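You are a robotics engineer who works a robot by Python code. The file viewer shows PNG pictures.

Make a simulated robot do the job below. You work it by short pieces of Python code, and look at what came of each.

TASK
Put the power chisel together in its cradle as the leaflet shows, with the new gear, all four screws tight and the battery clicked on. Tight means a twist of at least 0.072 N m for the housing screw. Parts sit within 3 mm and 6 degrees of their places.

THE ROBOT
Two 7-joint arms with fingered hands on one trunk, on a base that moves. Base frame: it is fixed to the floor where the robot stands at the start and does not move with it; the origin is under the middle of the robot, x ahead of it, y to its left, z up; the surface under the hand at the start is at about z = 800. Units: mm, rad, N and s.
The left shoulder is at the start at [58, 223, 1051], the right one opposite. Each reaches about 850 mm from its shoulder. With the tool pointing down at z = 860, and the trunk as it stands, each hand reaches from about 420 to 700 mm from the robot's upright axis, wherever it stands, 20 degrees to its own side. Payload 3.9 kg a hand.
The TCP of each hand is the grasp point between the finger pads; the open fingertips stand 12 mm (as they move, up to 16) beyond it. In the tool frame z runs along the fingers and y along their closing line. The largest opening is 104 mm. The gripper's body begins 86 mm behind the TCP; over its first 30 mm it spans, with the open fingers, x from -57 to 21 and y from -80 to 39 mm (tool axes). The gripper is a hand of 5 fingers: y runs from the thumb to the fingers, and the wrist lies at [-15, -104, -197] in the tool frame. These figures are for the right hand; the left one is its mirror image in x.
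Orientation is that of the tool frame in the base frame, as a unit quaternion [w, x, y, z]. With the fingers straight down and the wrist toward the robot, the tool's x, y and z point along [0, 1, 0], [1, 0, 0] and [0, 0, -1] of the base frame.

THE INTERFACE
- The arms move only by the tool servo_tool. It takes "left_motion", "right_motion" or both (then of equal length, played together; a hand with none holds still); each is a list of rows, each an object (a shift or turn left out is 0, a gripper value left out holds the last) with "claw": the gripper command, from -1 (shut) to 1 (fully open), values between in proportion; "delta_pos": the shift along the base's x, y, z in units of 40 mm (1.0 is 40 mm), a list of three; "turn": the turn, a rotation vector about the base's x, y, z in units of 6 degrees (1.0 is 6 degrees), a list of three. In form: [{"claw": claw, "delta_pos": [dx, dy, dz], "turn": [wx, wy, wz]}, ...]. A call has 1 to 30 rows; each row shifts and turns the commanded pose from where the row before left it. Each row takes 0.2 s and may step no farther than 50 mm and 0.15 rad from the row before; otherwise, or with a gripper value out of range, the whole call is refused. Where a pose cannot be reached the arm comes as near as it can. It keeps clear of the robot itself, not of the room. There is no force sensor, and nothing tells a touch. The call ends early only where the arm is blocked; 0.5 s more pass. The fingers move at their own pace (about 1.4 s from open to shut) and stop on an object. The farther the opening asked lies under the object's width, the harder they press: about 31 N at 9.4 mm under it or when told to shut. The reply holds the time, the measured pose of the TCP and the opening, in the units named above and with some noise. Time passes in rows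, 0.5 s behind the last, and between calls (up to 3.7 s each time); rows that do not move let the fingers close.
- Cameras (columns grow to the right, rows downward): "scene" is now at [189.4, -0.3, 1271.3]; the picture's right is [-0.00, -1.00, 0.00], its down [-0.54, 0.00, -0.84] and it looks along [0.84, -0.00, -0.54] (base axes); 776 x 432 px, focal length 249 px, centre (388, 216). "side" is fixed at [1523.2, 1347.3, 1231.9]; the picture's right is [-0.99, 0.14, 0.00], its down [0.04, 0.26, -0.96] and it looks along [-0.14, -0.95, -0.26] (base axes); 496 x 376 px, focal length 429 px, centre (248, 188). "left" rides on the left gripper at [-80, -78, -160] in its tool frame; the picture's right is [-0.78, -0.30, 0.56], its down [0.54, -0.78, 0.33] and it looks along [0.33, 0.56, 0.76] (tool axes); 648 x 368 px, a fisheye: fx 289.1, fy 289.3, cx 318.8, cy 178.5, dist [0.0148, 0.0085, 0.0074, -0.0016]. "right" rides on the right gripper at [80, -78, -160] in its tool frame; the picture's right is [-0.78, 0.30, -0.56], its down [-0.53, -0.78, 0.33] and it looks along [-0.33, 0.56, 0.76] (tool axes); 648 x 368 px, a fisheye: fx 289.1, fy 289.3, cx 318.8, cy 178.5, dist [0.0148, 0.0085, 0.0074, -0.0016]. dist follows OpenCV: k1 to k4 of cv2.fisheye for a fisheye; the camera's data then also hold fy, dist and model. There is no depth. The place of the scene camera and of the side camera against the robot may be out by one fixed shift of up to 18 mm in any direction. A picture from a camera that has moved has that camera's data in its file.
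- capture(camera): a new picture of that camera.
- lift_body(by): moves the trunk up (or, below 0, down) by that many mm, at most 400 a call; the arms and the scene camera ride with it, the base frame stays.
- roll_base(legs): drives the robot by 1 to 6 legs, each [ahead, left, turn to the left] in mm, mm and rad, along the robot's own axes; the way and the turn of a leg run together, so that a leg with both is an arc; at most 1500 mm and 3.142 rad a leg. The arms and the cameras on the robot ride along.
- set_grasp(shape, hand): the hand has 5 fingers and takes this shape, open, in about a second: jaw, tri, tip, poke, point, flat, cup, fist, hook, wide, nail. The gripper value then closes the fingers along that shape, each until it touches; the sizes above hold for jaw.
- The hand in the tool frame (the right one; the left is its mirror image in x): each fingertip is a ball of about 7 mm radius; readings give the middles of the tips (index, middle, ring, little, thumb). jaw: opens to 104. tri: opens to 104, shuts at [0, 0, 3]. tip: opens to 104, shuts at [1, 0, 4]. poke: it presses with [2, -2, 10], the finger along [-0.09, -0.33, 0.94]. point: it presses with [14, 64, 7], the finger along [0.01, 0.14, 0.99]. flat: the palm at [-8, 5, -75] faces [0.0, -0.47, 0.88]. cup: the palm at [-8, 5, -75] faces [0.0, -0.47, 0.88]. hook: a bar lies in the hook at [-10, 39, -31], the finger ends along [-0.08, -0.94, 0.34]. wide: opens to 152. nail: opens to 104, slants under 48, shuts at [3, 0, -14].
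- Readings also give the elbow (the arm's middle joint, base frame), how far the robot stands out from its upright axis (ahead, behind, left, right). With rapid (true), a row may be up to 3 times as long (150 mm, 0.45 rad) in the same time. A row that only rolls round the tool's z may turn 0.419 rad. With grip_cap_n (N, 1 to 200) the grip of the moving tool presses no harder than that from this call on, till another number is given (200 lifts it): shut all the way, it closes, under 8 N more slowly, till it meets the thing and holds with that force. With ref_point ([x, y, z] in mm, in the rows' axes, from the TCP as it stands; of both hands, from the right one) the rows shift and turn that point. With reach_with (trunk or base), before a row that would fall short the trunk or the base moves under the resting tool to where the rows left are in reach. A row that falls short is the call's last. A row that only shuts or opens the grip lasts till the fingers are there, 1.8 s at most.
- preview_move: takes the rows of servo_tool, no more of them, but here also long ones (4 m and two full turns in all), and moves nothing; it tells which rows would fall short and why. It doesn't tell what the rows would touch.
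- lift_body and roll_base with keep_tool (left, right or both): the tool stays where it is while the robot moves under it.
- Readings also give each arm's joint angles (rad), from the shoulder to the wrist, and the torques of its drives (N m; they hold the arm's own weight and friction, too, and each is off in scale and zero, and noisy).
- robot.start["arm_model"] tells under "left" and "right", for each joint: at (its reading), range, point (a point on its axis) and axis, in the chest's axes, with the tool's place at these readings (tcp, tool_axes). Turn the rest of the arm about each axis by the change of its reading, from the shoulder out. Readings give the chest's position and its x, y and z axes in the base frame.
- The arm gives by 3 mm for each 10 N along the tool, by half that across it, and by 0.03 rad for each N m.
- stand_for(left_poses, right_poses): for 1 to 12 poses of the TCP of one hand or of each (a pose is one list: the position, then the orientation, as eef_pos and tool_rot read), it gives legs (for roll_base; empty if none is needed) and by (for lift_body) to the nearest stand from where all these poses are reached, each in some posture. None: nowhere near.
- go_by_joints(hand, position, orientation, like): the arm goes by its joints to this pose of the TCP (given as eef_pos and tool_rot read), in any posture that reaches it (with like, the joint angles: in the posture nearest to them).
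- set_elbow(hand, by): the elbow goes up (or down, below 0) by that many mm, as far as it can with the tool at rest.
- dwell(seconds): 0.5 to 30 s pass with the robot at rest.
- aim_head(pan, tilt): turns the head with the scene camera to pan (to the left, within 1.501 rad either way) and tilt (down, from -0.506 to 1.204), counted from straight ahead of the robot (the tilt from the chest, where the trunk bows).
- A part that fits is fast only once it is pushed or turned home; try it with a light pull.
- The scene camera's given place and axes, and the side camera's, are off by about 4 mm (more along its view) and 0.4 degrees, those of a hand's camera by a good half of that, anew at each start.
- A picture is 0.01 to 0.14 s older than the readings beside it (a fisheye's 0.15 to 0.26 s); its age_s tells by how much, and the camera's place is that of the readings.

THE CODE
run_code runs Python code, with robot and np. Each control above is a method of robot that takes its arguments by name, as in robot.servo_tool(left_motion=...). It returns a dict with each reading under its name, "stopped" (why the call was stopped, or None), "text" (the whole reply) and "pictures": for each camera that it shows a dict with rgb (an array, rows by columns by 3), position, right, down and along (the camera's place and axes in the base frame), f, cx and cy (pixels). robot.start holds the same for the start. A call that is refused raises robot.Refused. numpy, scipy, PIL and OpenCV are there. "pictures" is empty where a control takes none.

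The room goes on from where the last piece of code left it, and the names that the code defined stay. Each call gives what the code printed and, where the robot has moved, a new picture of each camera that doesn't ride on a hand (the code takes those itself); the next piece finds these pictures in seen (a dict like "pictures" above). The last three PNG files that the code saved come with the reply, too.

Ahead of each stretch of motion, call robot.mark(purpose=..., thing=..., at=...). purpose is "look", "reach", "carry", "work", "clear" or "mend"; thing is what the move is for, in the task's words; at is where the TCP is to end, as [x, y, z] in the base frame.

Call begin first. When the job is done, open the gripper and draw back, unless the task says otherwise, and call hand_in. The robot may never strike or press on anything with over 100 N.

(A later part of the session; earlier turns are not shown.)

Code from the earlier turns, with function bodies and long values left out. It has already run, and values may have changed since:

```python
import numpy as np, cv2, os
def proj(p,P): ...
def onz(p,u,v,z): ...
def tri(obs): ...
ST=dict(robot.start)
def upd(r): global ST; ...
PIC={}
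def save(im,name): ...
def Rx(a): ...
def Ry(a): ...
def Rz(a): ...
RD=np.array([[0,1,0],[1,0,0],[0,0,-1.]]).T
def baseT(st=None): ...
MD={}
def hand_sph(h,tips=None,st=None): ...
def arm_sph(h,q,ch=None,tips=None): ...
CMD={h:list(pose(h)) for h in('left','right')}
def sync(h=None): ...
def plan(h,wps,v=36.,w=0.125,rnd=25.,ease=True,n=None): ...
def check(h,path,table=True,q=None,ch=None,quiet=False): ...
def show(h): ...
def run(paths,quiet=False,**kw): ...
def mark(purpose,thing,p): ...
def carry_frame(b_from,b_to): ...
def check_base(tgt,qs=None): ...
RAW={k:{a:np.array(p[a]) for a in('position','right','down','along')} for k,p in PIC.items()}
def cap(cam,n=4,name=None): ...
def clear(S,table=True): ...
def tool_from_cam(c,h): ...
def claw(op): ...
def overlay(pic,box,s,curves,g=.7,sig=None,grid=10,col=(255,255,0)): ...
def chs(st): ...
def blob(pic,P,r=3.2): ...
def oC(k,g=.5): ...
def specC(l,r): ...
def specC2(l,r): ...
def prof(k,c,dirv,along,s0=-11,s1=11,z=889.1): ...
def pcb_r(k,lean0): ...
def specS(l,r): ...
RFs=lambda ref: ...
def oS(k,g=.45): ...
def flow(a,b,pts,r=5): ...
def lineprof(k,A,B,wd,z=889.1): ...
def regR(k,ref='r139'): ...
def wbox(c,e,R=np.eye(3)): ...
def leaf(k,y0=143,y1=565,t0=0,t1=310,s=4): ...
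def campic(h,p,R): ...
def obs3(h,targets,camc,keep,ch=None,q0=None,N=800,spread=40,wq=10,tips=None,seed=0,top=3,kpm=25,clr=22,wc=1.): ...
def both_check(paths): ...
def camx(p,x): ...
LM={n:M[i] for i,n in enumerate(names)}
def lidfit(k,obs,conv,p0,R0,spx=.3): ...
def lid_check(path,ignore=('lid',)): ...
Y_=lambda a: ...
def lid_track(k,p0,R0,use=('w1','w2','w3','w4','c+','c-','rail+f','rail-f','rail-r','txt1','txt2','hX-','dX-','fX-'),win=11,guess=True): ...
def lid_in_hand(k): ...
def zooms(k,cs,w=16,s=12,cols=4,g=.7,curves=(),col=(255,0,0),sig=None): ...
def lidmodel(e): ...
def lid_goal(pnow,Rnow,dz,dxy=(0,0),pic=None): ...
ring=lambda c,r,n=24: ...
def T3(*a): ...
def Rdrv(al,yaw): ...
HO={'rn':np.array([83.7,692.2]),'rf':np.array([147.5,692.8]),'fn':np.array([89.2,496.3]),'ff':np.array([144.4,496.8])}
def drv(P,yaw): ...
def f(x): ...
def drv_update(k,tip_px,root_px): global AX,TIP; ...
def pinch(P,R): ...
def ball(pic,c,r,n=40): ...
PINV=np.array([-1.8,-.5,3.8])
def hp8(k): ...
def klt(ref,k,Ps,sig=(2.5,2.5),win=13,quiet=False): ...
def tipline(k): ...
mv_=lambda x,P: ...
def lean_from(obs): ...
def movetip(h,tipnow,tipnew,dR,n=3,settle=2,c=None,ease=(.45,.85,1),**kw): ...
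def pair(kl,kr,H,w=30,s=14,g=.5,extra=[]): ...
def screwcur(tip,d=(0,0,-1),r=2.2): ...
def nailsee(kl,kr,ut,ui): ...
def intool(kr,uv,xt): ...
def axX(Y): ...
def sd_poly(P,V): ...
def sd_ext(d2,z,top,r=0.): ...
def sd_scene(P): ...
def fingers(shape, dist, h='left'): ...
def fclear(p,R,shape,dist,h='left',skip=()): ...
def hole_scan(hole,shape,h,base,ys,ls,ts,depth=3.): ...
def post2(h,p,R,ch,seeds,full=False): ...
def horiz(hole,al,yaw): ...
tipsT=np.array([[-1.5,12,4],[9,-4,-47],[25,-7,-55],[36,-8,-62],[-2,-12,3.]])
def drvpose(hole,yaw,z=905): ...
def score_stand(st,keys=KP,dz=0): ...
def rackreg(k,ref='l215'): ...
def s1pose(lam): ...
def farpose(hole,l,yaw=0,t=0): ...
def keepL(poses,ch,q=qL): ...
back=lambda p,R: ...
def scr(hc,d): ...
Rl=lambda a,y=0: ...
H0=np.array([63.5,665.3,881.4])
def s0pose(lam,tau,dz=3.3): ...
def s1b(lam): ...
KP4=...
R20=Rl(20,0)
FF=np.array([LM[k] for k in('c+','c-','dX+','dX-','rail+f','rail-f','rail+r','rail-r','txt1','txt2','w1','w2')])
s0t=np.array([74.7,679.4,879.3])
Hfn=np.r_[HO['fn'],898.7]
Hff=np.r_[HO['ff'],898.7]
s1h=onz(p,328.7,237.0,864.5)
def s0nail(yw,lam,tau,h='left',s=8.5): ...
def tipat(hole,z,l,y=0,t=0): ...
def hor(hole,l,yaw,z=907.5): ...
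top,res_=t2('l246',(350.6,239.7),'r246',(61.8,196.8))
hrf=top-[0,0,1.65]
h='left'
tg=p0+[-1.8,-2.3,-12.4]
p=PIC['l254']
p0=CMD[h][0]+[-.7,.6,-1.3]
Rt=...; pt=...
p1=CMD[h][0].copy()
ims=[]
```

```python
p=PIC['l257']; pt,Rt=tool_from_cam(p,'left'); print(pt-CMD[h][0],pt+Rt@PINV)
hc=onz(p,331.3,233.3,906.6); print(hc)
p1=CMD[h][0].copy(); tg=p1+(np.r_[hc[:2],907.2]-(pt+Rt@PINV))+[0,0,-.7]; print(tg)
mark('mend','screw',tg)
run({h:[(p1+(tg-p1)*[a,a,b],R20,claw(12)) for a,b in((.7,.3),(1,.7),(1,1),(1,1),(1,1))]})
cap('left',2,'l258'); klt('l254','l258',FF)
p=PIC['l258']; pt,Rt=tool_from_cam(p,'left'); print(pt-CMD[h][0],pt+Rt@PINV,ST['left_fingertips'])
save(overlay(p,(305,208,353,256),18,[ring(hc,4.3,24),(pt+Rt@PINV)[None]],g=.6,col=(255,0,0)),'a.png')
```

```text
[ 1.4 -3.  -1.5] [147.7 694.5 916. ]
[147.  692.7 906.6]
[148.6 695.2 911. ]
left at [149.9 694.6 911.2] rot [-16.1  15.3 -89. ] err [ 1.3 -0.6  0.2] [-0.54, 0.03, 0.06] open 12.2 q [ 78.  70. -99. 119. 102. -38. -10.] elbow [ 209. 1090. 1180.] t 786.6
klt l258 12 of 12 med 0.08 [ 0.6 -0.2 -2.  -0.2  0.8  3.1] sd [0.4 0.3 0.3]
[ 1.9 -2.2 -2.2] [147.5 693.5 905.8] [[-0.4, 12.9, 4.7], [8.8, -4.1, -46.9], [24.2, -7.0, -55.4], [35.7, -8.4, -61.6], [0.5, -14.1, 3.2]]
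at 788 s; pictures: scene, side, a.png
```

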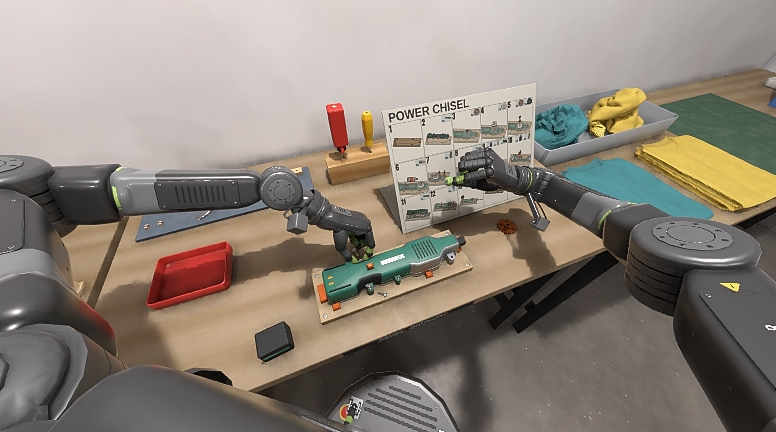

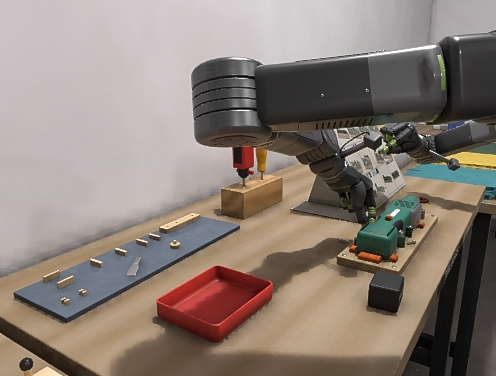

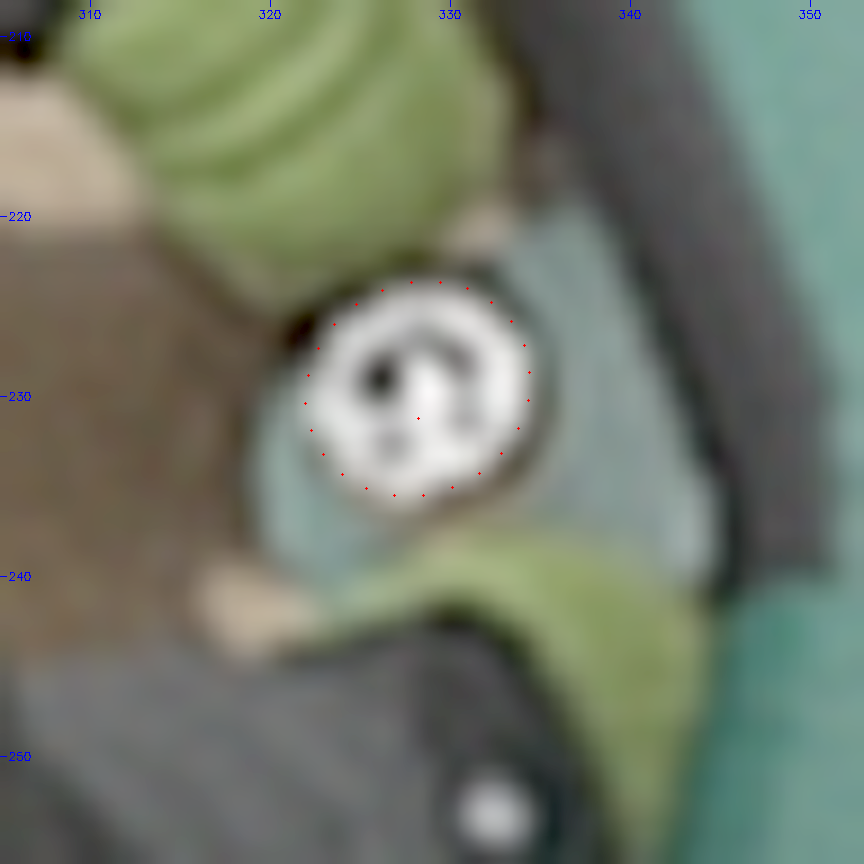

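```python
p0=CMD[h][0]+[-.2,-.2,1.6]
run({h:[(p0,R20,claw(12))]*2+[(p0,R20,-1)]*10},grip_cap_n=1.5)
print(ST['left_fingertips'])
cap('left',1,'l259')
run({h:[(p0+[0,0,z],R20,-1) for z in(-.8,-1.6,-1.6,-1.6)]})
print(ST['left_fingertips'])
cap('left',1,'l260')
mark('carry','screw',p0+[0,0,5])
run({h:[(p0+[0,y,z],R20,-1) for y,z in((.2,-.5),(.4,1),(.5,2.5),(.5,4),(.5,4))]})
print(ST['left_fingertips'])
cap('left',1,'l261')
for k in('l259','l260','l261'):
    klt('l254',k,FF); pt,Rt=tool_from_cam(PIC[k],'left'); print(pt+Rt@PINV)
save(np.hstack([overlay(PIC[k],(310,214,346,250),15,[ring(hc,4.3,24)],g=.6,col=(255,0,0)) for k in('l259','l260','l261')]),'a.png')
```

```text
left at [149.8 695.  913. ] rot [-16.1  15.3 -89. ] err [ 1.4 -0.   0.4] [-0.54, 0.03, 0.06] open 5.5 q [ 78.  70. -99. 120. 102. -38.  -9.] elbow [ 209. 1088. 1178.] t 792.9
[[-0.2, 9.7, 4.3], [7.9, -4.4, -50.1], [25.0, -6.4, -57.8], [35.3, -7.4, -63.9], [0.2, -11.0, 3.2]]
left at [150.  694.5 912.4] rot [-16.1  15.3 -89. ] err [ 1.5 -0.5  1.4] [-0.54, 0.03, 0.06] open 5.5 q [ 78.  70. -99. 119. 102. -38.  -9.] elbow [ 209. 1088. 1178.] t 794.7
[[-0.2, 9.7, 4.3], [7.9, -4.4, -50.1], [25.0, -6.4, -57.8], [35.3, -7.4, -63.9], [0.2, -11.0, 3.2]]
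left at [148.9 694.2 915.3] rot [-16.1  15.3 -89. ] err [ 0.5 -1.3 -1.3] [-0.54, 0.03, 0.06] open 3.2 q [ 79.  70. -99. 120. 102. -39.  -9.] elbow [ 208. 1092. 1183.] t 797.0
[[-1.2, 6.8, 3.6], [7.6, -4.1, -48.3], [24.2, -7.3, -56.1], [35.9, -7.1, -62.5], [0.0, -8.3, 2.7]]
klt l259 12 of 12 med 0.05 [ 0.4 -0.8 -1.5 -0.7  1.3  0.7] sd [0.5 0.3 0.3]
[147.5 693.  907.8]
klt l260 12 of 12 med 0.05 [-0.7 -1.  -1.1  0.9  0.8  1.8] sd [0.4 0.3 0.2]
[147.5 692.9 906.7]
klt l261 12 of 12 med 0.06 [ 0.2 -0.2 -2.2 -0.5  2.3  1.9] sd [0.8 0.3 0.3]
[147.5 693.2 912.4]
at 798 s; pictures: scene, side, a.png
```

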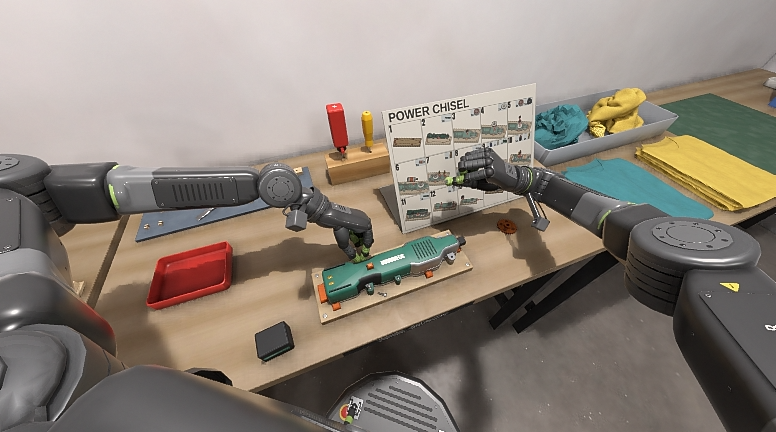

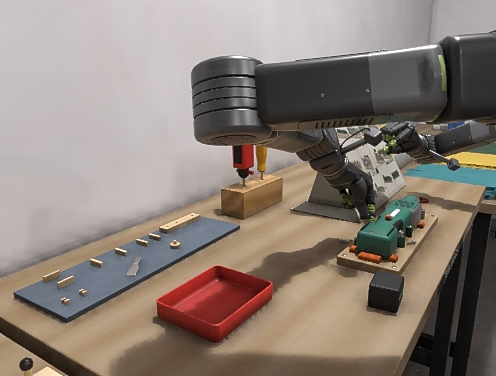

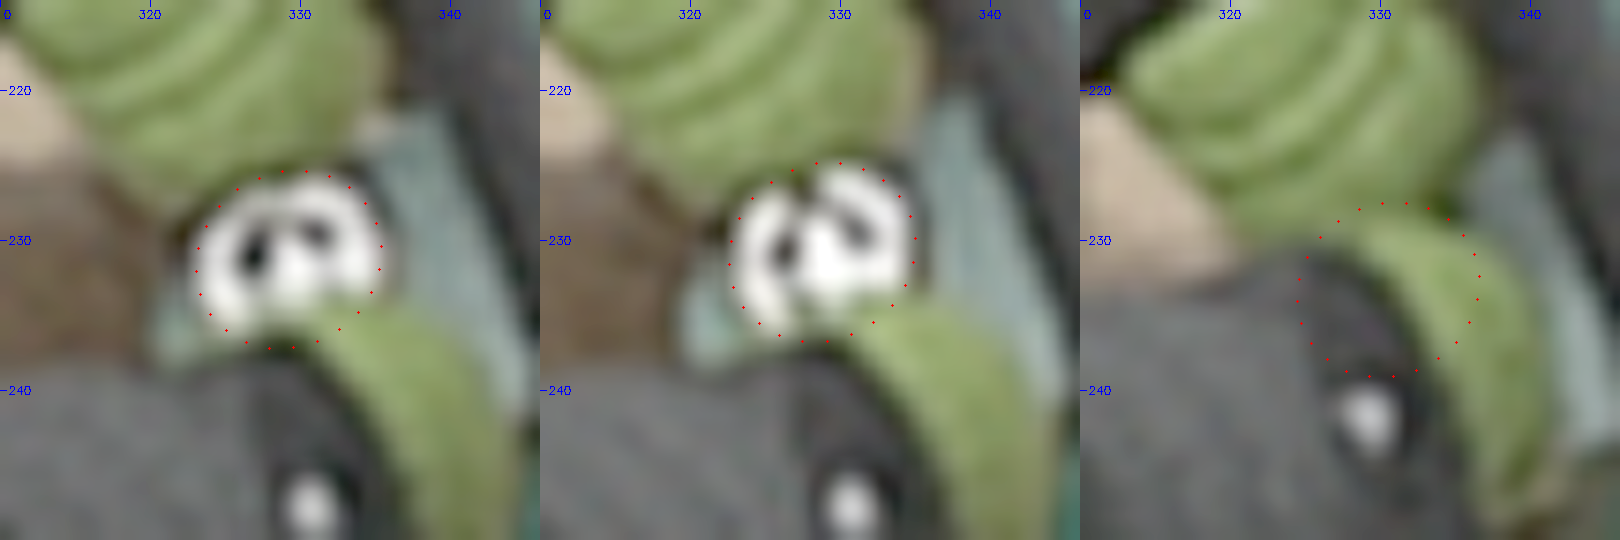

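```python
p1=CMD[h][0].copy()
mark('clear','screw',p1+[6,0,16])
run({h:[(p1+[0,0,2],R20,claw(12)),(p1+[2,0,8],R20,claw(12)),(p1+[5,0,14],R20,claw(12)),(p1+[6,0,16],R20,claw(12)),(p1+[6,0,16],R20,claw(12))]},grip_cap_n=40)
cap('left',4,'l262'); klt('l253','l262',FF); cap('right',6,'r262'); cap('scene',6,'s23')
Hrn=np.r_[HO['rn'],898.7]
ax=np.array([Hrn+[0,0,z] for z in(0,4,8,12)])
ims=[]
for k,w in(('l237',14),('l262',14),('r262',14),('s23',14)):
    c=proj(PIC[k],ax[2][None])[0]; print(k,c,PIC[k]['position'])
    ims.append(overlay(PIC[k],(int(c[0])-w,int(c[1])-w,int(c[0])+w,int(c[1])+w),14,[ax],g=.9,col=(255,0,0)))
save(np.hstack(ims),'a.png')
print([k for k in PIC if k.startswith('r2')][-20:])
```

```text
left at [156.8 695.3 932.5] rot [-16.1  15.3 -89. ] err [ 2.4 -0.2 -0.1] [-0.54, 0.03, 0.06] open 10.7 q [ 80.  71. -97. 120. 104. -41. -10.] elbow [ 208. 1096. 1184.] t 799.6
klt l262 12 of 12 med 0.11 [ 0.7 -1.5 -0.9  1.1  0.4 -0.6] sd [0.5 0.5 0.4]
l237 [417.4 205.3] [ 130.2  768.3 1099.7]
l262 [420.8 202.8] [ 135.9  772.3 1106.5]
r262 [ 76.4 159.1] [ 68.8 330.4 984.7]
s23 [370.5 286.4] [-135.2  734.9 1392. ]
['r209', 'r210', 'r211', 'r212', 'r213', 'r214', 'r215', 'r216', 'r217', 'r218', 'r219', 'r220', 'r221', 'r237', 'r243', 'r244', 'r245', 'r246', 'r247', 'r262']
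at 809 s; pictures: scene, side, a.png
```

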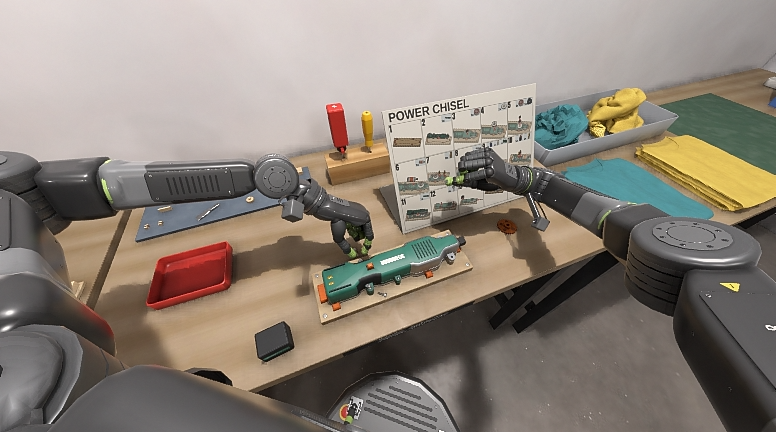

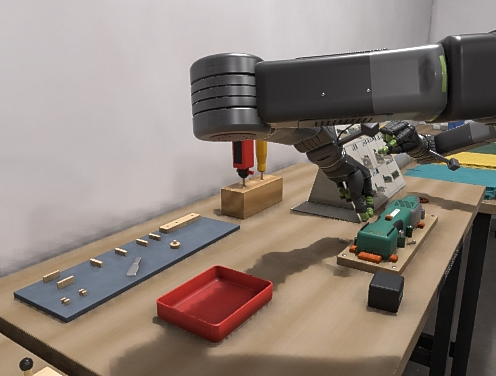

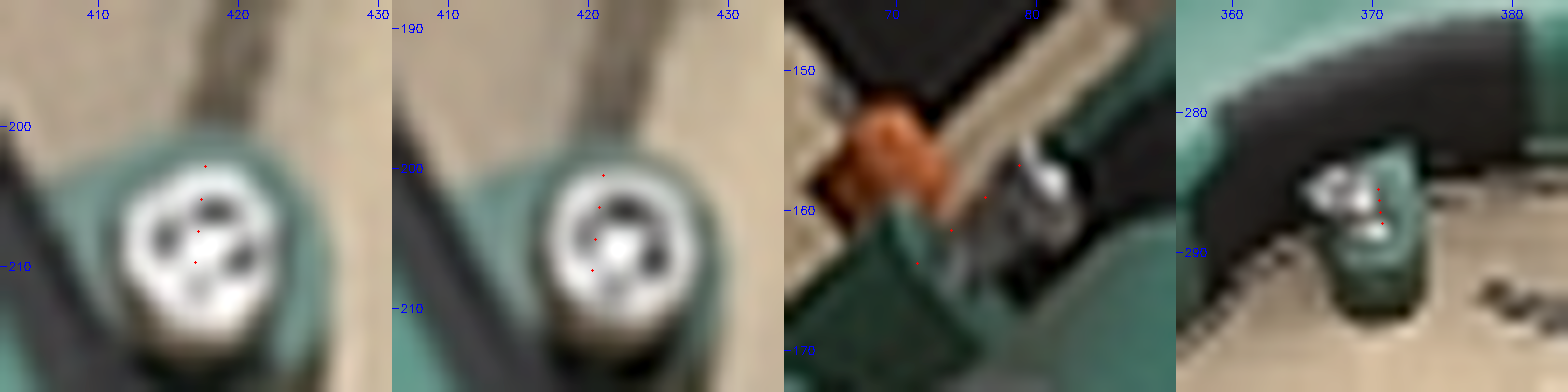

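```python
ims=[]
for k,w in(('r218',16),('r219',16),('r220',16),('l219',16),('l220',16),('l221',16)):
    if k not in PIC: continue
    c=proj(PIC[k],ax[2][None])[0]; print(k,c,PIC[k]['position'], k in RAW)
    if 16<c[0]<630 and 16<c[1]<350: ims.append(overlay(PIC[k],(int(c[0])-w,int(c[1])-w,int(c[0])+w,int(c[1])+w),14,[ax,ring(Hrn,2.65,16)],g=.7,col=(255,0,0)))
while len(ims)%3: ims.append(ims[0]*0)
save(np.vstack([np.hstack(ims[i:i+3]) for i in range(0,len(ims),3)]),'a.png')
```

```text
r218 [ 67.8 100.5] [ 156.7  504.3 1017.3] True
r219 [ 67.9 100.6] [ 156.6  504.3 1017.3] True
r220 [ 67.9 100.6] [ 156.6  504.3 1017.3] True
l219 [347.5 234.5] [ -34.6  768.8 1061.2] False
l220 [341.6 231.6] [ -34.6  770.6 1055.4] False
l221 [335.9 231.9] [ -35.4  770.5 1050.4] False
at 809 s; pictures: a.png
```

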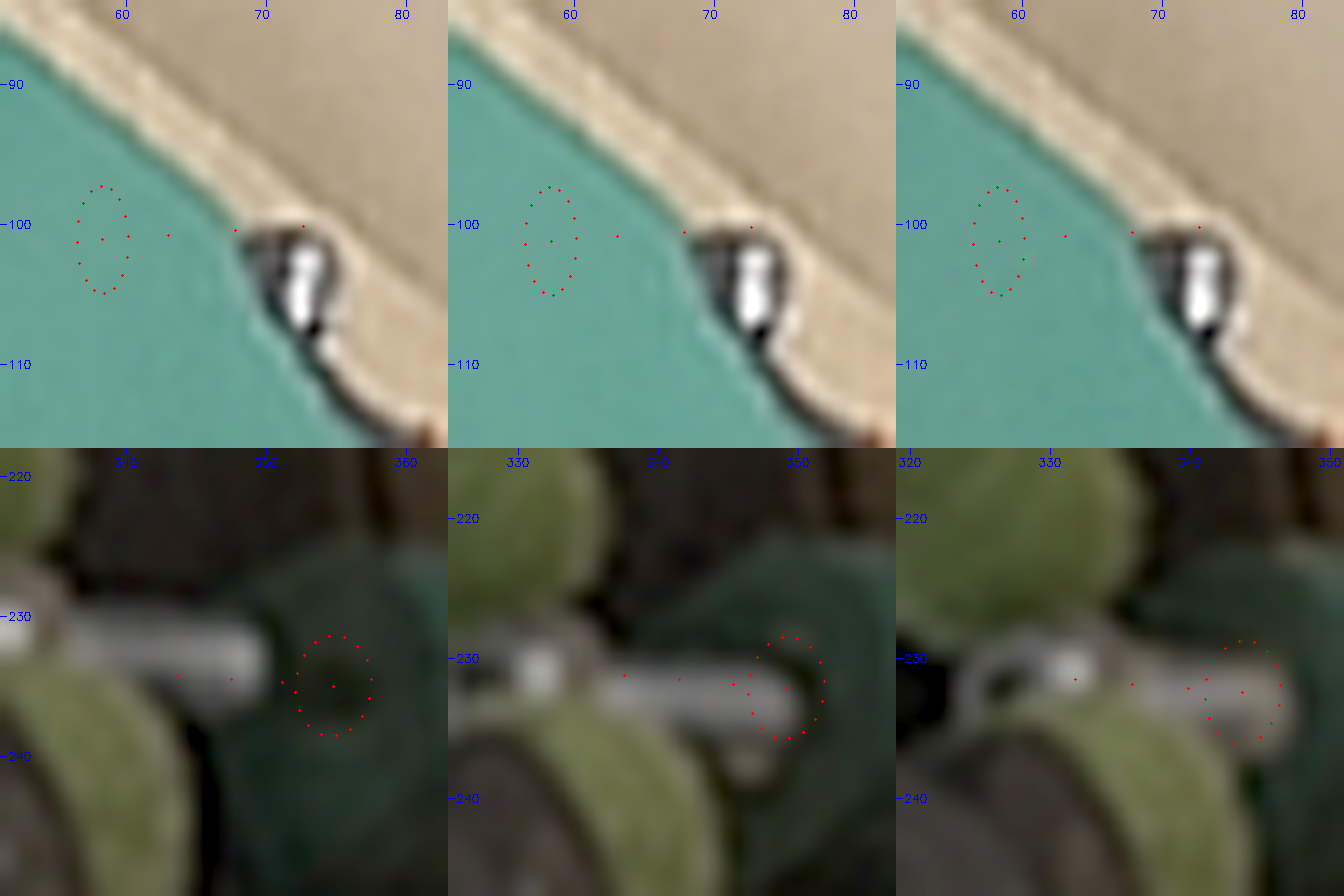

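```python
keys=['c+','c-','rail+f','rail-f','rail+r','rail-r','txt1','txt2','txt3','txt4','dX-','hX+']
Ps=np.array([LM[k] for k in keys]); k='r221'
uvp=proj(PIC[k],Ps); print(uvp)
im,conv=zooms(k,uvp,w=12,s=12,cols=6,curves=[Ps]); save(im,'a.png')
```

```text
[[118.1 155.3]
 [117.7 171.1]
 [110.2 125.5]
 [107.3 188.5]
 [126.3 137.3]
 [124.5 191.5]
 [ 59.7 127.3]
 [ 57.8 145.6]
 [ -4.2 120.8]
 [  0.8  94.6]
 [ 86.2 206.1]
 [ 58.9 103.7]]
at 809 s; pictures: a.png
```

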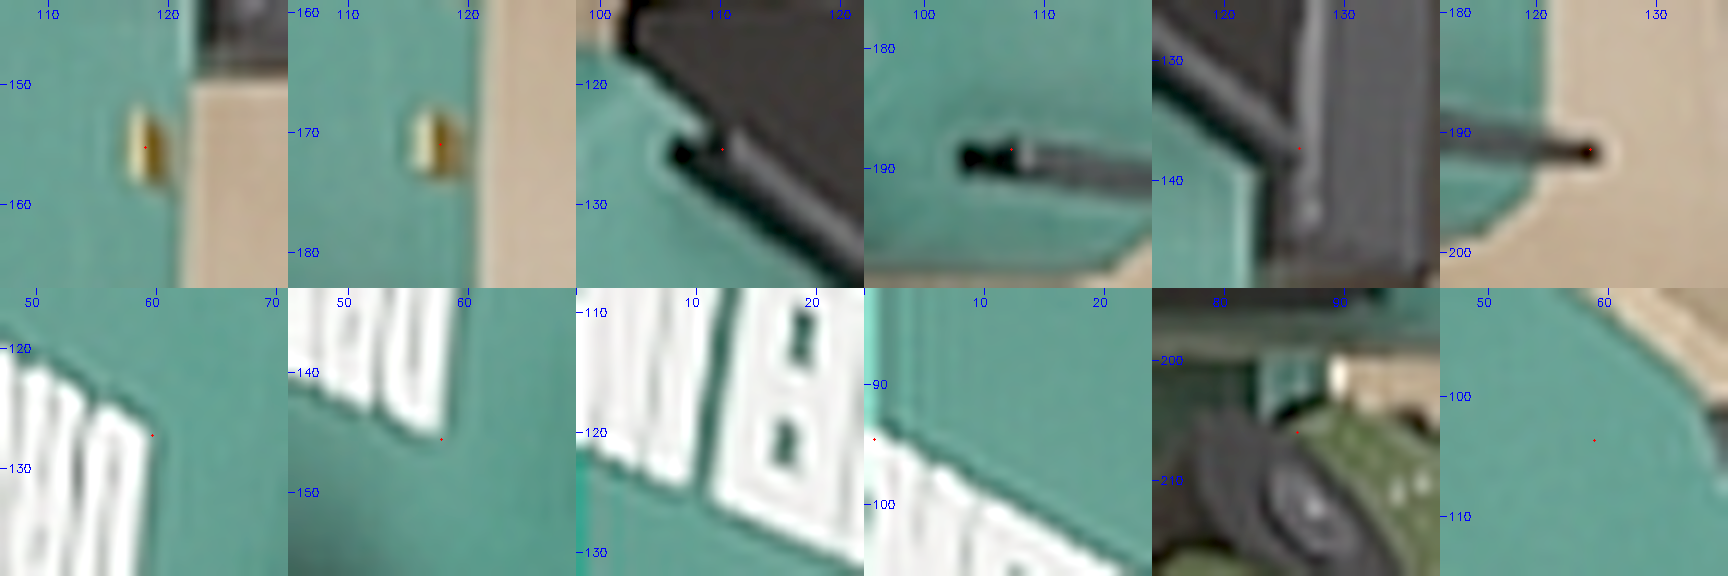

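```python
X,res_=tri([(PIC['l246'],425.0,210.3),(PIC['l262'],422.2,205.3),(PIC['l237'],417.3,208.3),(PIC['r221'],73.2,106.8)]); print(X,res_)
dn=(np.array([83.7,692.2,897.])-X); dn/=np.linalg.norm(dn); print(dn,np.degrees(np.arccos(-dn[2])))
hrn=X+1.65*dn; print(hrn,hrn+17.8*dn)
save(np.hstack([zooms(k,[proj(PIC[k],hrn[None])[0]],w=14,s=16,cols=1,curves=scr(hrn,dn))[0] for k in('l246','r221','l262')]),'a.png')
for l in(-15,-10,-5,0,5):
    out=[]
    for y in(-8,0,8,16):
        for t in(-20,-10,0,10):
            R=Rz(y)@Ry(l)@Rx(t)@Rdrv(0,0); p_=hrn+[0,0,.5]-R@PINV
            out.append((min(fclear(p_,R,'tip',25).values()),y,t))
    print(l,sorted(out,reverse=True)[:5])
print((Rx(-10)@Rdrv(0,0))[:,2])
```

```text
[ 85.1 695.5 909.4] [array([ 0.1, -0.3]), array([-0.8,  0.4]), array([0.6, 0.1]), array([ 0.1, -0.2])]
[-0.1 -0.3 -1. ] 16.32401616644379
[ 84.9 695.1 907.8] [ 83.  690.5 890.7]
-15 [((0.5, 'index1.0'), 0, 10), ((-0.3, 'thumb0.4'), -8, 10), ((-0.6, 'thumb0.8'), 8, -10), ((-0.6, 'thumb0.6'), 0, 0), ((-0.6, 'index1.0'), 8, 0)]
-10 [((-0.2, 'index1.2'), 0, 10), ((-1.1, 'thumb0.4'), -8, 10), ((-1.3, 'index0.0'), 16, -20), ((-1.5, 'index1.0'), 8, 0), ((-1.6, 'thumb0.6'), 0, 0)]
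-5 [((-1.4, 'index1.2'), 0, 10), ((-1.9, 'thumb0.6'), -8, 10), ((-2.2, 'thumb1.0'), 16, -20), ((-2.5, 'index1.0'), 8, 0), ((-2.5, 'index0.8'), 16, -10)]
0 [((-2.5, 'index1.2'), 0, 10), ((-2.9, 'thumb0.6'), -8, 10), ((-3.4, 'index1.0'), 8, 0), ((-3.4, 'index0.8'), 16, -10), ((-3.5, 'thumb1.0'), 16, -20)]
5 [((-3.6, 'index1.2'), 0, 10), ((-3.9, 'thumb0.6'), -8, 10), ((-4.3, 'index1.0'), 16, -10), ((-4.3, 'index1.0'), 8, 0), ((-4.6, 'thumb0.6'), 0, 0)]
[ 0.  -0.2 -1. ]
at 809 s; pictures: a.png
```

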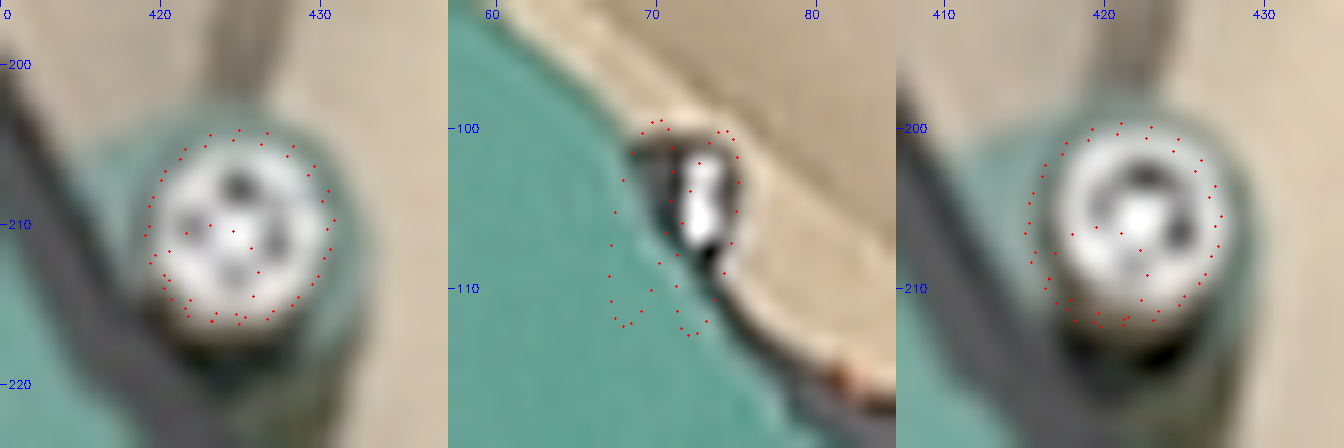

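```python
S,N=fingers('tip',23,'left')
print([(n_,s_.round(1).tolist()) for s_,n_ in zip(S,N) if n_[-3:] in('0.0','1.0','2.0','3.0') and n_[0] in 'it'])
for lam in (70,75,80,85):
  for tau in (0,6,12):
    p_,R_=s0pose(lam,tau,2.5); Sx=hand_sph('left'); Sx=np.c_[p_+Sx[:,:3]@R_.T,Sx[:,3]]
    print(lam,tau,fclear(p_,R_,'tip',26),fclear(p_,R_,'tip',22).get('cradle'),{k:v for k,v in clear(Sx[20:]).items() if v[0]<25})
K6={'s0_78':('left',*s0pose(78,4,2.5),KP4['s0_50'][3]),'ff8':('left',*farpose('ff',8,-8),KP4['ff25'][3]),'s1_0':KP4['s1_0'],'fnH':KP4['fnH']}
for st in [(-390,660,-33),(-390,600,-25),(-420,620,-20),(-400,560,-10),(-440,560,-15),(-360,640,-33)]:
    print(st,score_stand(st,K6))
```

```text
[('index0.0', [-1.5, 11.6, 4.0, 7.0]), ('index1.0', [-2.0, 20.0, -9.0, 7.0]), ('index2.0', [-4.0, 29.0, -33.0, 8.0]), ('index3.0', [-8.0, 28.0, -78.0, 10.0]), ('thumb0.0', [-2.0, -11.4, 3.0, 7.4]), ('thumb1.0', [0.0, -19.0, -18.7, 8.0]), ('thumb2.0', [2.0, -32.1, -52.0, 11.0]), ('thumb3.0', [0.0, -30.0, -92.0, 16.0])]
70 0 {'lid': (7.6, 'index0.0'), 'lug': (0.3, 'index1.4'), 'cradle': (0.3, 'index0.0')} (0.1, 'thumb0.0') {}
70 6 {'lid': (7.7, 'index0.0'), 'lug': (1.1, 'index1.4'), 'cradle': (-0.5, 'thumb0.0')} (-0.9, 'thumb0.0') {}
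70 12 {'lid': (7.9, 'index0.0'), 'lug': (2.1, 'index1.4'), 'cradle': (-1.6, 'thumb0.0')} (-2.0, 'thumb0.0') {}
75 0 {'lid': (7.6, 'index0.0'), 'lug': (0.5, 'index1.4'), 'cradle': (0.3, 'index0.0')} (0.0, 'thumb0.0') {}
75 6 {'lid': (7.7, 'index0.0'), 'lug': (1.1, 'index1.4'), 'cradle': (-0.5, 'thumb0.0')} (-1.0, 'thumb0.0') {}
75 12 {'lid': (7.9, 'index0.0'), 'lug': (1.9, 'index1.4'), 'cradle': (-1.7, 'thumb0.0')} (-2.1, 'thumb0.0') {}
80 0 {'lid': (7.6, 'index0.0'), 'lug': (0.6, 'index1.4'), 'cradle': (0.4, 'index0.0')} (-0.0, 'thumb0.0') {}
80 6 {'lid': (7.7, 'index0.0'), 'lug': (1.0, 'index1.4'), 'cradle': (-0.6, 'thumb0.0')} (-1.1, 'thumb0.0') {}
80 12 {'lid': (7.9, 'index0.0'), 'lug': (1.7, 'index1.4'), 'cradle': (-1.7, 'thumb0.0')} (-2.1, 'thumb0.0') {}
85 0 {'lid': (7.7, 'index0.0'), 'lug': (0.7, 'index1.4'), 'cradle': (-0.3, 'index2.2')} (-0.3, 'index2.2') {'table': (20.0, 0)}
85 6 {'lid': (7.7, 'index0.0'), 'lug': (0.9, 'index1.4'), 'cradle': (-0.7, 'thumb0.0')} (-1.2, 'thumb0.0') {'table': (19.0, 0)}
85 12 {'lid': (7.9, 'index0.0'), 'lug': (1.4, 'index1.4'), 'cradle': (-1.8, 'thumb0.0')} (-2.2, 'thumb0.0') {'table': (19.0, 0)}
(-390, 660, -33) {'s0_78': 18, 'ff8': 47, 's1_0': 55, 'fnH': 36}
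(-390, 600, -25) {'s0_78': 24, 'ff8': 45, 's1_0': 57, 'fnH': 32}
(-420, 620, -20) {'s0_78': 30, 'ff8': 23, 's1_0': 42, 'fnH': 41}
(-400, 560, -10) {'s0_78': 35, 'ff8': 24, 's1_0': 36, 'fnH': 37}
(-440, 560, -15) {'s0_78': 37, 'ff8': 13, 's1_0': 27, 'fnH': 40}
(-360, 640, -33) {'s0_78': 13, 'ff8': 58, 's1_0': 47, 'fnH': 30}
at 809 s; pictures: none, as the robot has not moved
```

```python
stB=np.array([-390,605,-26.]); chB=chs(stB)
print(score_stand(stB,K6))
qs={k:post2(v[0],v[1],v[2],chB,v[3])[1] for k,v in K6.items()}
for k,q in qs.items(): print(k,np.degrees(q).round())
K=np.vstack([arm_sph('left',qs[k],chB,tipsT) for k in('s0_78','ff8','fnH')])
res=obs3('right',[Hfn,Hfn+[0,0,20],Hff,Hff+[0,0,20]],(112,335,968),K,chB,N=700,spread=25,wq=8)
leg=check_base(stB)
```

```text
{'s0_78': 24, 'ff8': 46, 's1_0': 58, 'fnH': 32}
s0_78 [  3.  19. -46. 114. -68. -91.  -0.]
ff8 [ 69.  35. -69.  71. 101. -68. -43.]
s1_0 [ 46.  60. -50.  83.  92. -56. -39.]
fnH [ 16.  24. -54. 112. -47. -60. -11.]
129 p [ 84. 534. 999.] cam [ 67. 340. 986.] rot [  1. -78. 124.] q [  87.   -8. -128.   30. -162.  -94. -170.] uv [[144.0, 234.0], [174.0, 237.0], [149.0, 323.0], [178.0, 328.0]] d [180. 171. 195. 187.] occ [52. 52. 52. 52.] keep 25 clr 59.0 body 196
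130 p [  93.  542. 1008.] cam [ 72. 349. 994.] rot [ -1. -79. 123.] q [  87.   -8. -127.   30. -162.  -92. -170.] uv [[125.0, 214.0], [155.0, 218.0], [128.0, 307.0], [157.0, 313.0]] d [177. 167. 190. 181.] occ [52. 52. 52. 52.] keep 25 clr 68.0 body 192
131 p [ 102.  535. 1055.] cam [ 72. 352. 996.] rot [  1. -92. 111.] q [  84.   -5. -114.   30. -162.  -94. -170.] uv [[48.0, 193.0], [80.0, 197.0], [53.0, 294.0], [83.0, 300.0]] d [175. 165. 189. 179.] occ [52. 52. 52. 52.] keep 28 clr 113.0 body 198
 base left {'cradle': (30.0, 16, 0), 'works': (-7.0, 16, 1), 'btn': (-6.0, 0, 2), 'table': (62.0, 16, 0)}
 base right {'leaf': (60.0, 16, 0)}
 legs 684.0 507.0 max X -219.0 leg [-62.125, -224.637, 0.2]
at 809 s; pictures: none, as the robot has not moved
```

```python
Kff=arm_sph('left',qs['ff8'],chB,tipsT); Kfn=arm_sph('left',qs['fnH'],chB,tipsT); Ks0=arm_sph('left',qs['s0_78'],chB,tipsT)
print('ff'); rff=obs3('right',[Hff,Hff+[0,0,20]],(125,335,960),Kff,chB,N=700,spread=25,wq=8)
print('fn'); rfn=obs3('right',[Hfn,Hfn+[0,0,20]],(100,335,960),Kfn,chB,N=700,spread=25,wq=8)
for r in rff+rfn:
    S=arm_sph('right',r['q'],chB)
    print([round((np.linalg.norm(S[:,None,:3]-K_[None,:,:3],axis=2)-S[:,3:]-K_[None,:,3]).min()) for K_ in(Ks0,Kff,Kfn)])
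print(np.degrees(MD['right']['rng']).round())
```

```text
ff
79 p [ 241.  398. 1013.] cam [ 65. 323. 977.] rot [ -5. -69.  57.] q [  78.    4. -108.   30. -145.  -56. -154.] uv [[66.0, 108.0], [93.0, 93.0]] d [206. 199.] occ [52. 52.] keep 54 clr 22.0 body 203
82 p [ 243.  393. 1027.] cam [ 68. 316. 991.] rot [ -6. -69.  58.] q [  79.    5. -109.   30. -146.  -56. -153.] uv [[52.0, 105.0], [77.0, 91.0]] d [216. 209.] occ [52. 52.] keep 66 clr 24.0 body 206
142 p [ 109.  537. 1033.] cam [ 71. 351. 988.] rot [ -2. -87. 112.] q [  84.   -5. -118.   30. -162.  -91. -170.] uv [[90.0, 287.0], [121.0, 292.0]] d [185. 177.] occ [52. 52.] keep 25 clr 92.0 body 198
fn
59 p [225. 434. 997.] cam [ 56. 346. 961.] rot [ -0. -69.  60.] q [  76.    2. -109.   30. -146.  -58. -153.] uv [[45.0, 81.0], [79.0, 61.0]] d [166. 160.] occ [52. 52.] keep 77 clr 22.0 body 198
59 p [ 223.  425. 1001.] cam [ 54. 336. 962.] rot [ -0. -71.  60.] q [  76.    3. -108.   30. -146.  -60. -154.] uv [[46.0, 79.0], [78.0, 60.0]] d [176. 169.] occ [52. 52.] keep 87 clr 26.0 body 199
70 p [ 225.  454. 1016.] cam [ 71. 343. 975.] rot [-10. -72.  72.] q [  80.    1. -111.   30. -152.  -60. -160.] uv [[62.0, 43.0], [97.0, 32.0]] d [172. 164.] occ [52. 52.] keep 86 clr 34.0 body 200
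[232, 54, 103]
[242, 66, 114]
[105, 25, 71]
[206, 13, 77]
[215, 22, 87]
[196, 8, 86]
[[ -66.  170.]
 [ -23.  147.]
 [-147.  147.]
 [   2.  144.]
 [-164.  164.]
 [-115.  115.]
 [-172.  172.]]
at 809 s; pictures: none, as the robot has not moved
```

```python
for st in [(-390,560,-10),(-380,540,-5),(-370,560,-12),(-390,520,0)]:
    print(st,score_stand(st,K6))
stB=np.array([-385,550,-8.]); chB=chs(stB)
qs={k:post2(v[0],v[1],v[2],chB,v[3])[1] for k,v in K6.items()}
print(score_stand(stB,K6))
for k,q in qs.items(): print(k,np.degrees(q).round())
Kff=arm_sph('left',qs['ff8'],chB,tipsT); Kfn=arm_sph('left',qs['fnH'],chB,tipsT); Ks0=arm_sph('left',qs['s0_78'],chB,tipsT)
rb=obs3('right',[Hff,Hff+[0,0,20],Hfn,Hfn+[0,0,20]],(110,330,965),np.vstack([Kff,Kfn,Ks0]),chB,N=900,spread=25,wq=8,top=4)
```

```text
(-390, 560, -10) {'s0_78': 32, 'ff8': 28, 's1_0': 40, 'fnH': 36}
(-380, 540, -5) {'s0_78': 33, 'ff8': 27, 's1_0': 36, 'fnH': 35}
(-370, 560, -12) {'s0_78': 28, 'ff8': 39, 's1_0': 49, 'fnH': 32}
(-390, 520, 0) {'s0_78': 35, 'ff8': 14, 's1_0': 22, 'fnH': 37}
{'s0_78': 33, 'ff8': 28, 's1_0': 38, 'fnH': 35}
s0_78 [ 10.  20. -54. 111. -62. -81.  -1.]
ff8 [ 85.  16. -99.  53. 128. -64. -62.]
s1_0 [ 76.  42. -89.  63. 115. -52. -57.]
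fnH [ 26.  23. -66. 109. -41. -51. -10.]
35 p [ 239.  446. 1013.] cam [107. 310. 969.] rot [ 15. -73.  74.] q [  77.   17. -109.   34. -146.  -71. -150.] uv [[82.0, 171.0], [107.0, 155.0], [37.0, 93.0], [65.0, 76.0]] d [203. 197. 200. 194.] occ [52. 52. 52. 52.] keep 25 clr 22.0 body 221
37 p [ 237.  443. 1013.] cam [107. 304. 973.] rot [ 18. -71.  74.] q [  77.   15. -110.   30. -146.  -74. -145.] uv [[84.0, 185.0], [107.0, 168.0], [36.0, 113.0], [61.0, 95.0]] d [210. 204. 207. 201.] occ [52. 52. 52. 52.] keep 25 clr 22.0 body 218
45 p [ 135.  475. 1064.] cam [ 91. 314. 965.] rot [ 34. -94.  92.] q [  76.   14. -107.   34. -149. -100. -154.] uv [[79.0, 342.0], [108.0, 331.0], [39.0, 255.0], [68.0, 243.0]] d [202. 196. 194. 188.] occ [52. 52. 52. 52.] keep 25 clr 39.0 body 216
46 p [ 148.  460. 1063.] cam [ 88. 303. 966.] rot [ 34. -91.  87.] q [  75.   15. -106.   34. -147.  -98. -151.] uv [[81.0, 331.0], [107.0, 317.0], [38.0, 251.0], [65.0, 238.0]] d [213. 207. 205. 199.] occ [52. 52. 52. 52.] keep 25 clr 39.0 body 218
at 809 s; pictures: none, as the robot has not moved
```

```python
rb=obs3('right',[Hff,Hff+[0,0,20],Hfn,Hfn+[0,0,20]],(108,325,970),np.vstack([Kff,Kfn,Ks0]),chB,N=900,spread=25,wq=8,top=4,clr=32,kpm=30,seed=1)
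c0=CMD['left'][0]
Rup=Rz(-65)@Rx(5)@RD
pU=plan('left',[(c0+[8,0,40],R20,None,20),(np.array([190,730,1020.]),Rup,None)],w=.12)
both_check({'left':pU}); qU=check('left',pU,quiet=True)
leg=check_base(stB,{'left':qU})
Rc,tc=carry_frame(baseT(),stB); print(Rc@pU[-1][0]+tc,Rc@CMD['right'][0]+tc)
```

```text
41 p [ 209.  440. 1043.] cam [101. 295. 972.] rot [ 19. -82.  78.] q [  77.   18. -107.   35. -146.  -81. -153.] uv [[69.0, 215.0], [93.0, 203.0], [31.0, 139.0], [58.0, 125.0]] d [219. 213. 215. 209.] occ [52. 52. 52. 52.] keep 30 clr 45.0 body 224
43 p [ 230.  434. 1025.] cam [100. 299. 973.] rot [ 13. -76.  74.] q [  78.   21. -108.   41. -146.  -70. -154.] uv [[77.0, 173.0], [101.0, 159.0], [37.0, 97.0], [64.0, 83.0]] d [216. 210. 211. 205.] occ [52. 52. 52. 52.] keep 30 clr 36.0 body 230
44 p [ 206.  438. 1042.] cam [ 97. 291. 977.] rot [ 27. -79.  76.] q [  76.   16. -108.   30. -145.  -85. -144.] uv [[76.0, 250.0], [97.0, 234.0], [29.0, 181.0], [52.0, 165.0]] d [225. 219. 220. 214.] occ [52. 52. 52. 52.] keep 30 clr 39.0 body 219
48 p [ 159.  448. 1065.] cam [ 93. 290. 972.] rot [ 32. -90.  86.] q [  76.   16. -107.   31. -147.  -98. -150.] uv [[74.0, 307.0], [98.0, 295.0], [35.0, 231.0], [61.0, 219.0]] d [225. 219. 218. 213.] occ [52. 52. 52. 52.] keep 30 clr 39.0 body 219
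gap [171, 171, 174, 178, 184, 191, 198, 204, 206]
left 9 rows; ik err 0.0 q [ 96.  77. -93. 142.  64. -64.  43.] {'cradle': (36.0, 16, 0), 'works': (-0.0, 0, 0), 'btn': (22.0, 0, 0)}
 base left {'works': (79.0, 0, 3)}
 base right {'leaf': (33.0, 24, 12), 'works': (79.0, 18, 12)}
 legs 639.0 507.0 max X -219.0 leg [-71.25, -263.487, 0.515]
[ -12.4  722.6 1020. ] [ 123.   498.7 1027.9]
at 809 s; pictures: none, as the robot has not moved
```

```python
pU=plan('left',[(c0+[12,0,35],R20,None,20),(np.array([235,700,1005.]),Rup,None)],w=.12)
pR=plan('right',[(CMD['right'][0]+[-25,0,15],None,None,6)])
P=both_check({'left':pU,'right':pR}); qU=check('left',pU,quiet=True); qR_=check('right',pR,quiet=True)
leg=check_base(stB,{'left':qU,'right':qR_})
mark('clear','screw',pU[-1][0])
run({'left':pU,'right':pR})
mark('reach','screw',H0)
r=upd(robot.roll_base(legs=[leg])); print(r.get('stopped'),baseT())
for h_ in('left','right'): sync(h_); show(h_)
```

```text
gap [173, 172, 173, 173, 175, 178, 182, 185, 186]
left 9 rows; ik err 0.0 q [ 94.  71. -95. 131.  63. -60.  39.] {'cradle': (35.0, 16, 0), 'works': (-0.0, 0, 0), 'btn': (23.0, 0, 0)}
right 9 rows; ik err 0.0 q [  81.   19. -114.   47. -150.  -91. -135.] {}
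 base left {'works': (64.0, 0, 6), 'btn': (65.0, 0, 7)}
 base right {'leaf': (59.0, 24, 12)}
 legs 639.0 507.0 max X -219.0 leg [-71.25, -263.487, 0.515]
left at [ 236.   701.3 1005.2] rot [  4.1  -2.7 -64.9] err [1.  1.3 0.2] [-0.25, 0.27, 0.06] open 10.7 q [ 93.  71. -94. 131.  63. -60.  38.] elbow [ 202. 1095. 1215.] t 811.7
right at [ 174.6  467.8 1041.4] rot [ 29.1 -71.   68.7] err [ 1.9 -0.6 -1.5] [0.01, 0.04, 0.36] open 0.3 q [  80.   18. -113.   47. -151.  -91. -135.] elbow [-155.  320. 1149.] t 811.7
None [-385.9  550.6   -8.1]
left at [  42.8  722.3 1007.1] rot [  4.6  -1.9 -35.6] err [0. 0. 0.] [0.0, 0.0, 0.0] open 10.7 q [ 93.  71. -94. 131.  62. -59.  39.] elbow [-178. 1057. 1219.] t 814.5
right at [ 102.3  492.6 1042.9] rot [ 49.3 -65.3  92.9] err [0. 0. 0.] [0.0, 0.0, 0.0] open 0.3 q [  80.   18. -113.   47. -151.  -91. -135.] elbow [-110.  201. 1149.] t 814.5
at 815 s; pictures: scene, side
```

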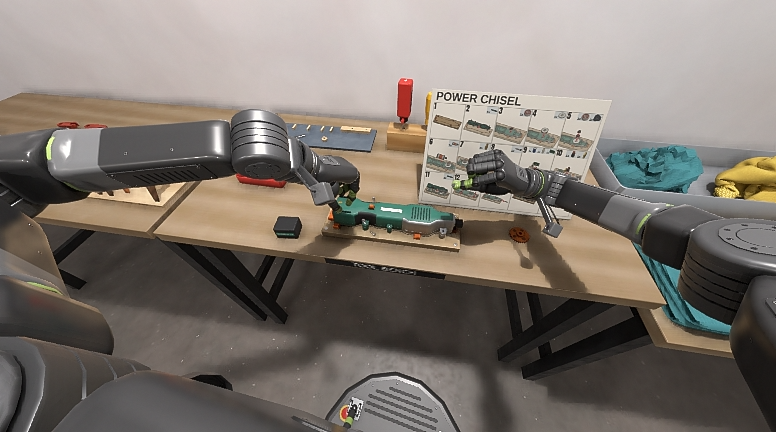

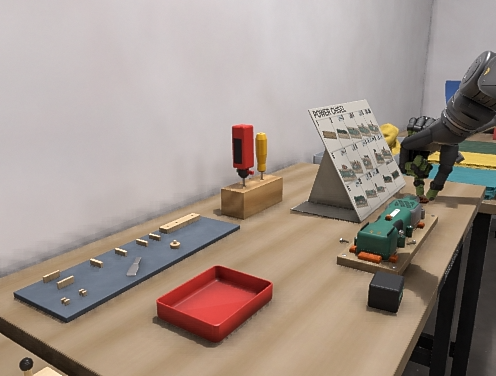

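```python
cap('left',4,'l263'); cap('right',4,'r263')
allP=np.array(list(LM.values()))
save(overlay(PIC['l263'],(0,0,648,368),2.5,[allP,H0[None],s0t[None],s1h[None]],g=.7,col=(255,0,0),grid=50),'a.png')
save(overlay(PIC['r263'],(0,0,648,368),2.5,[allP,H0[None],s0t[None],s1h[None]],g=.7,col=(255,0,0),grid=50),'b.png')
```

```text
at 821 s; pictures: a.png, b.png
```

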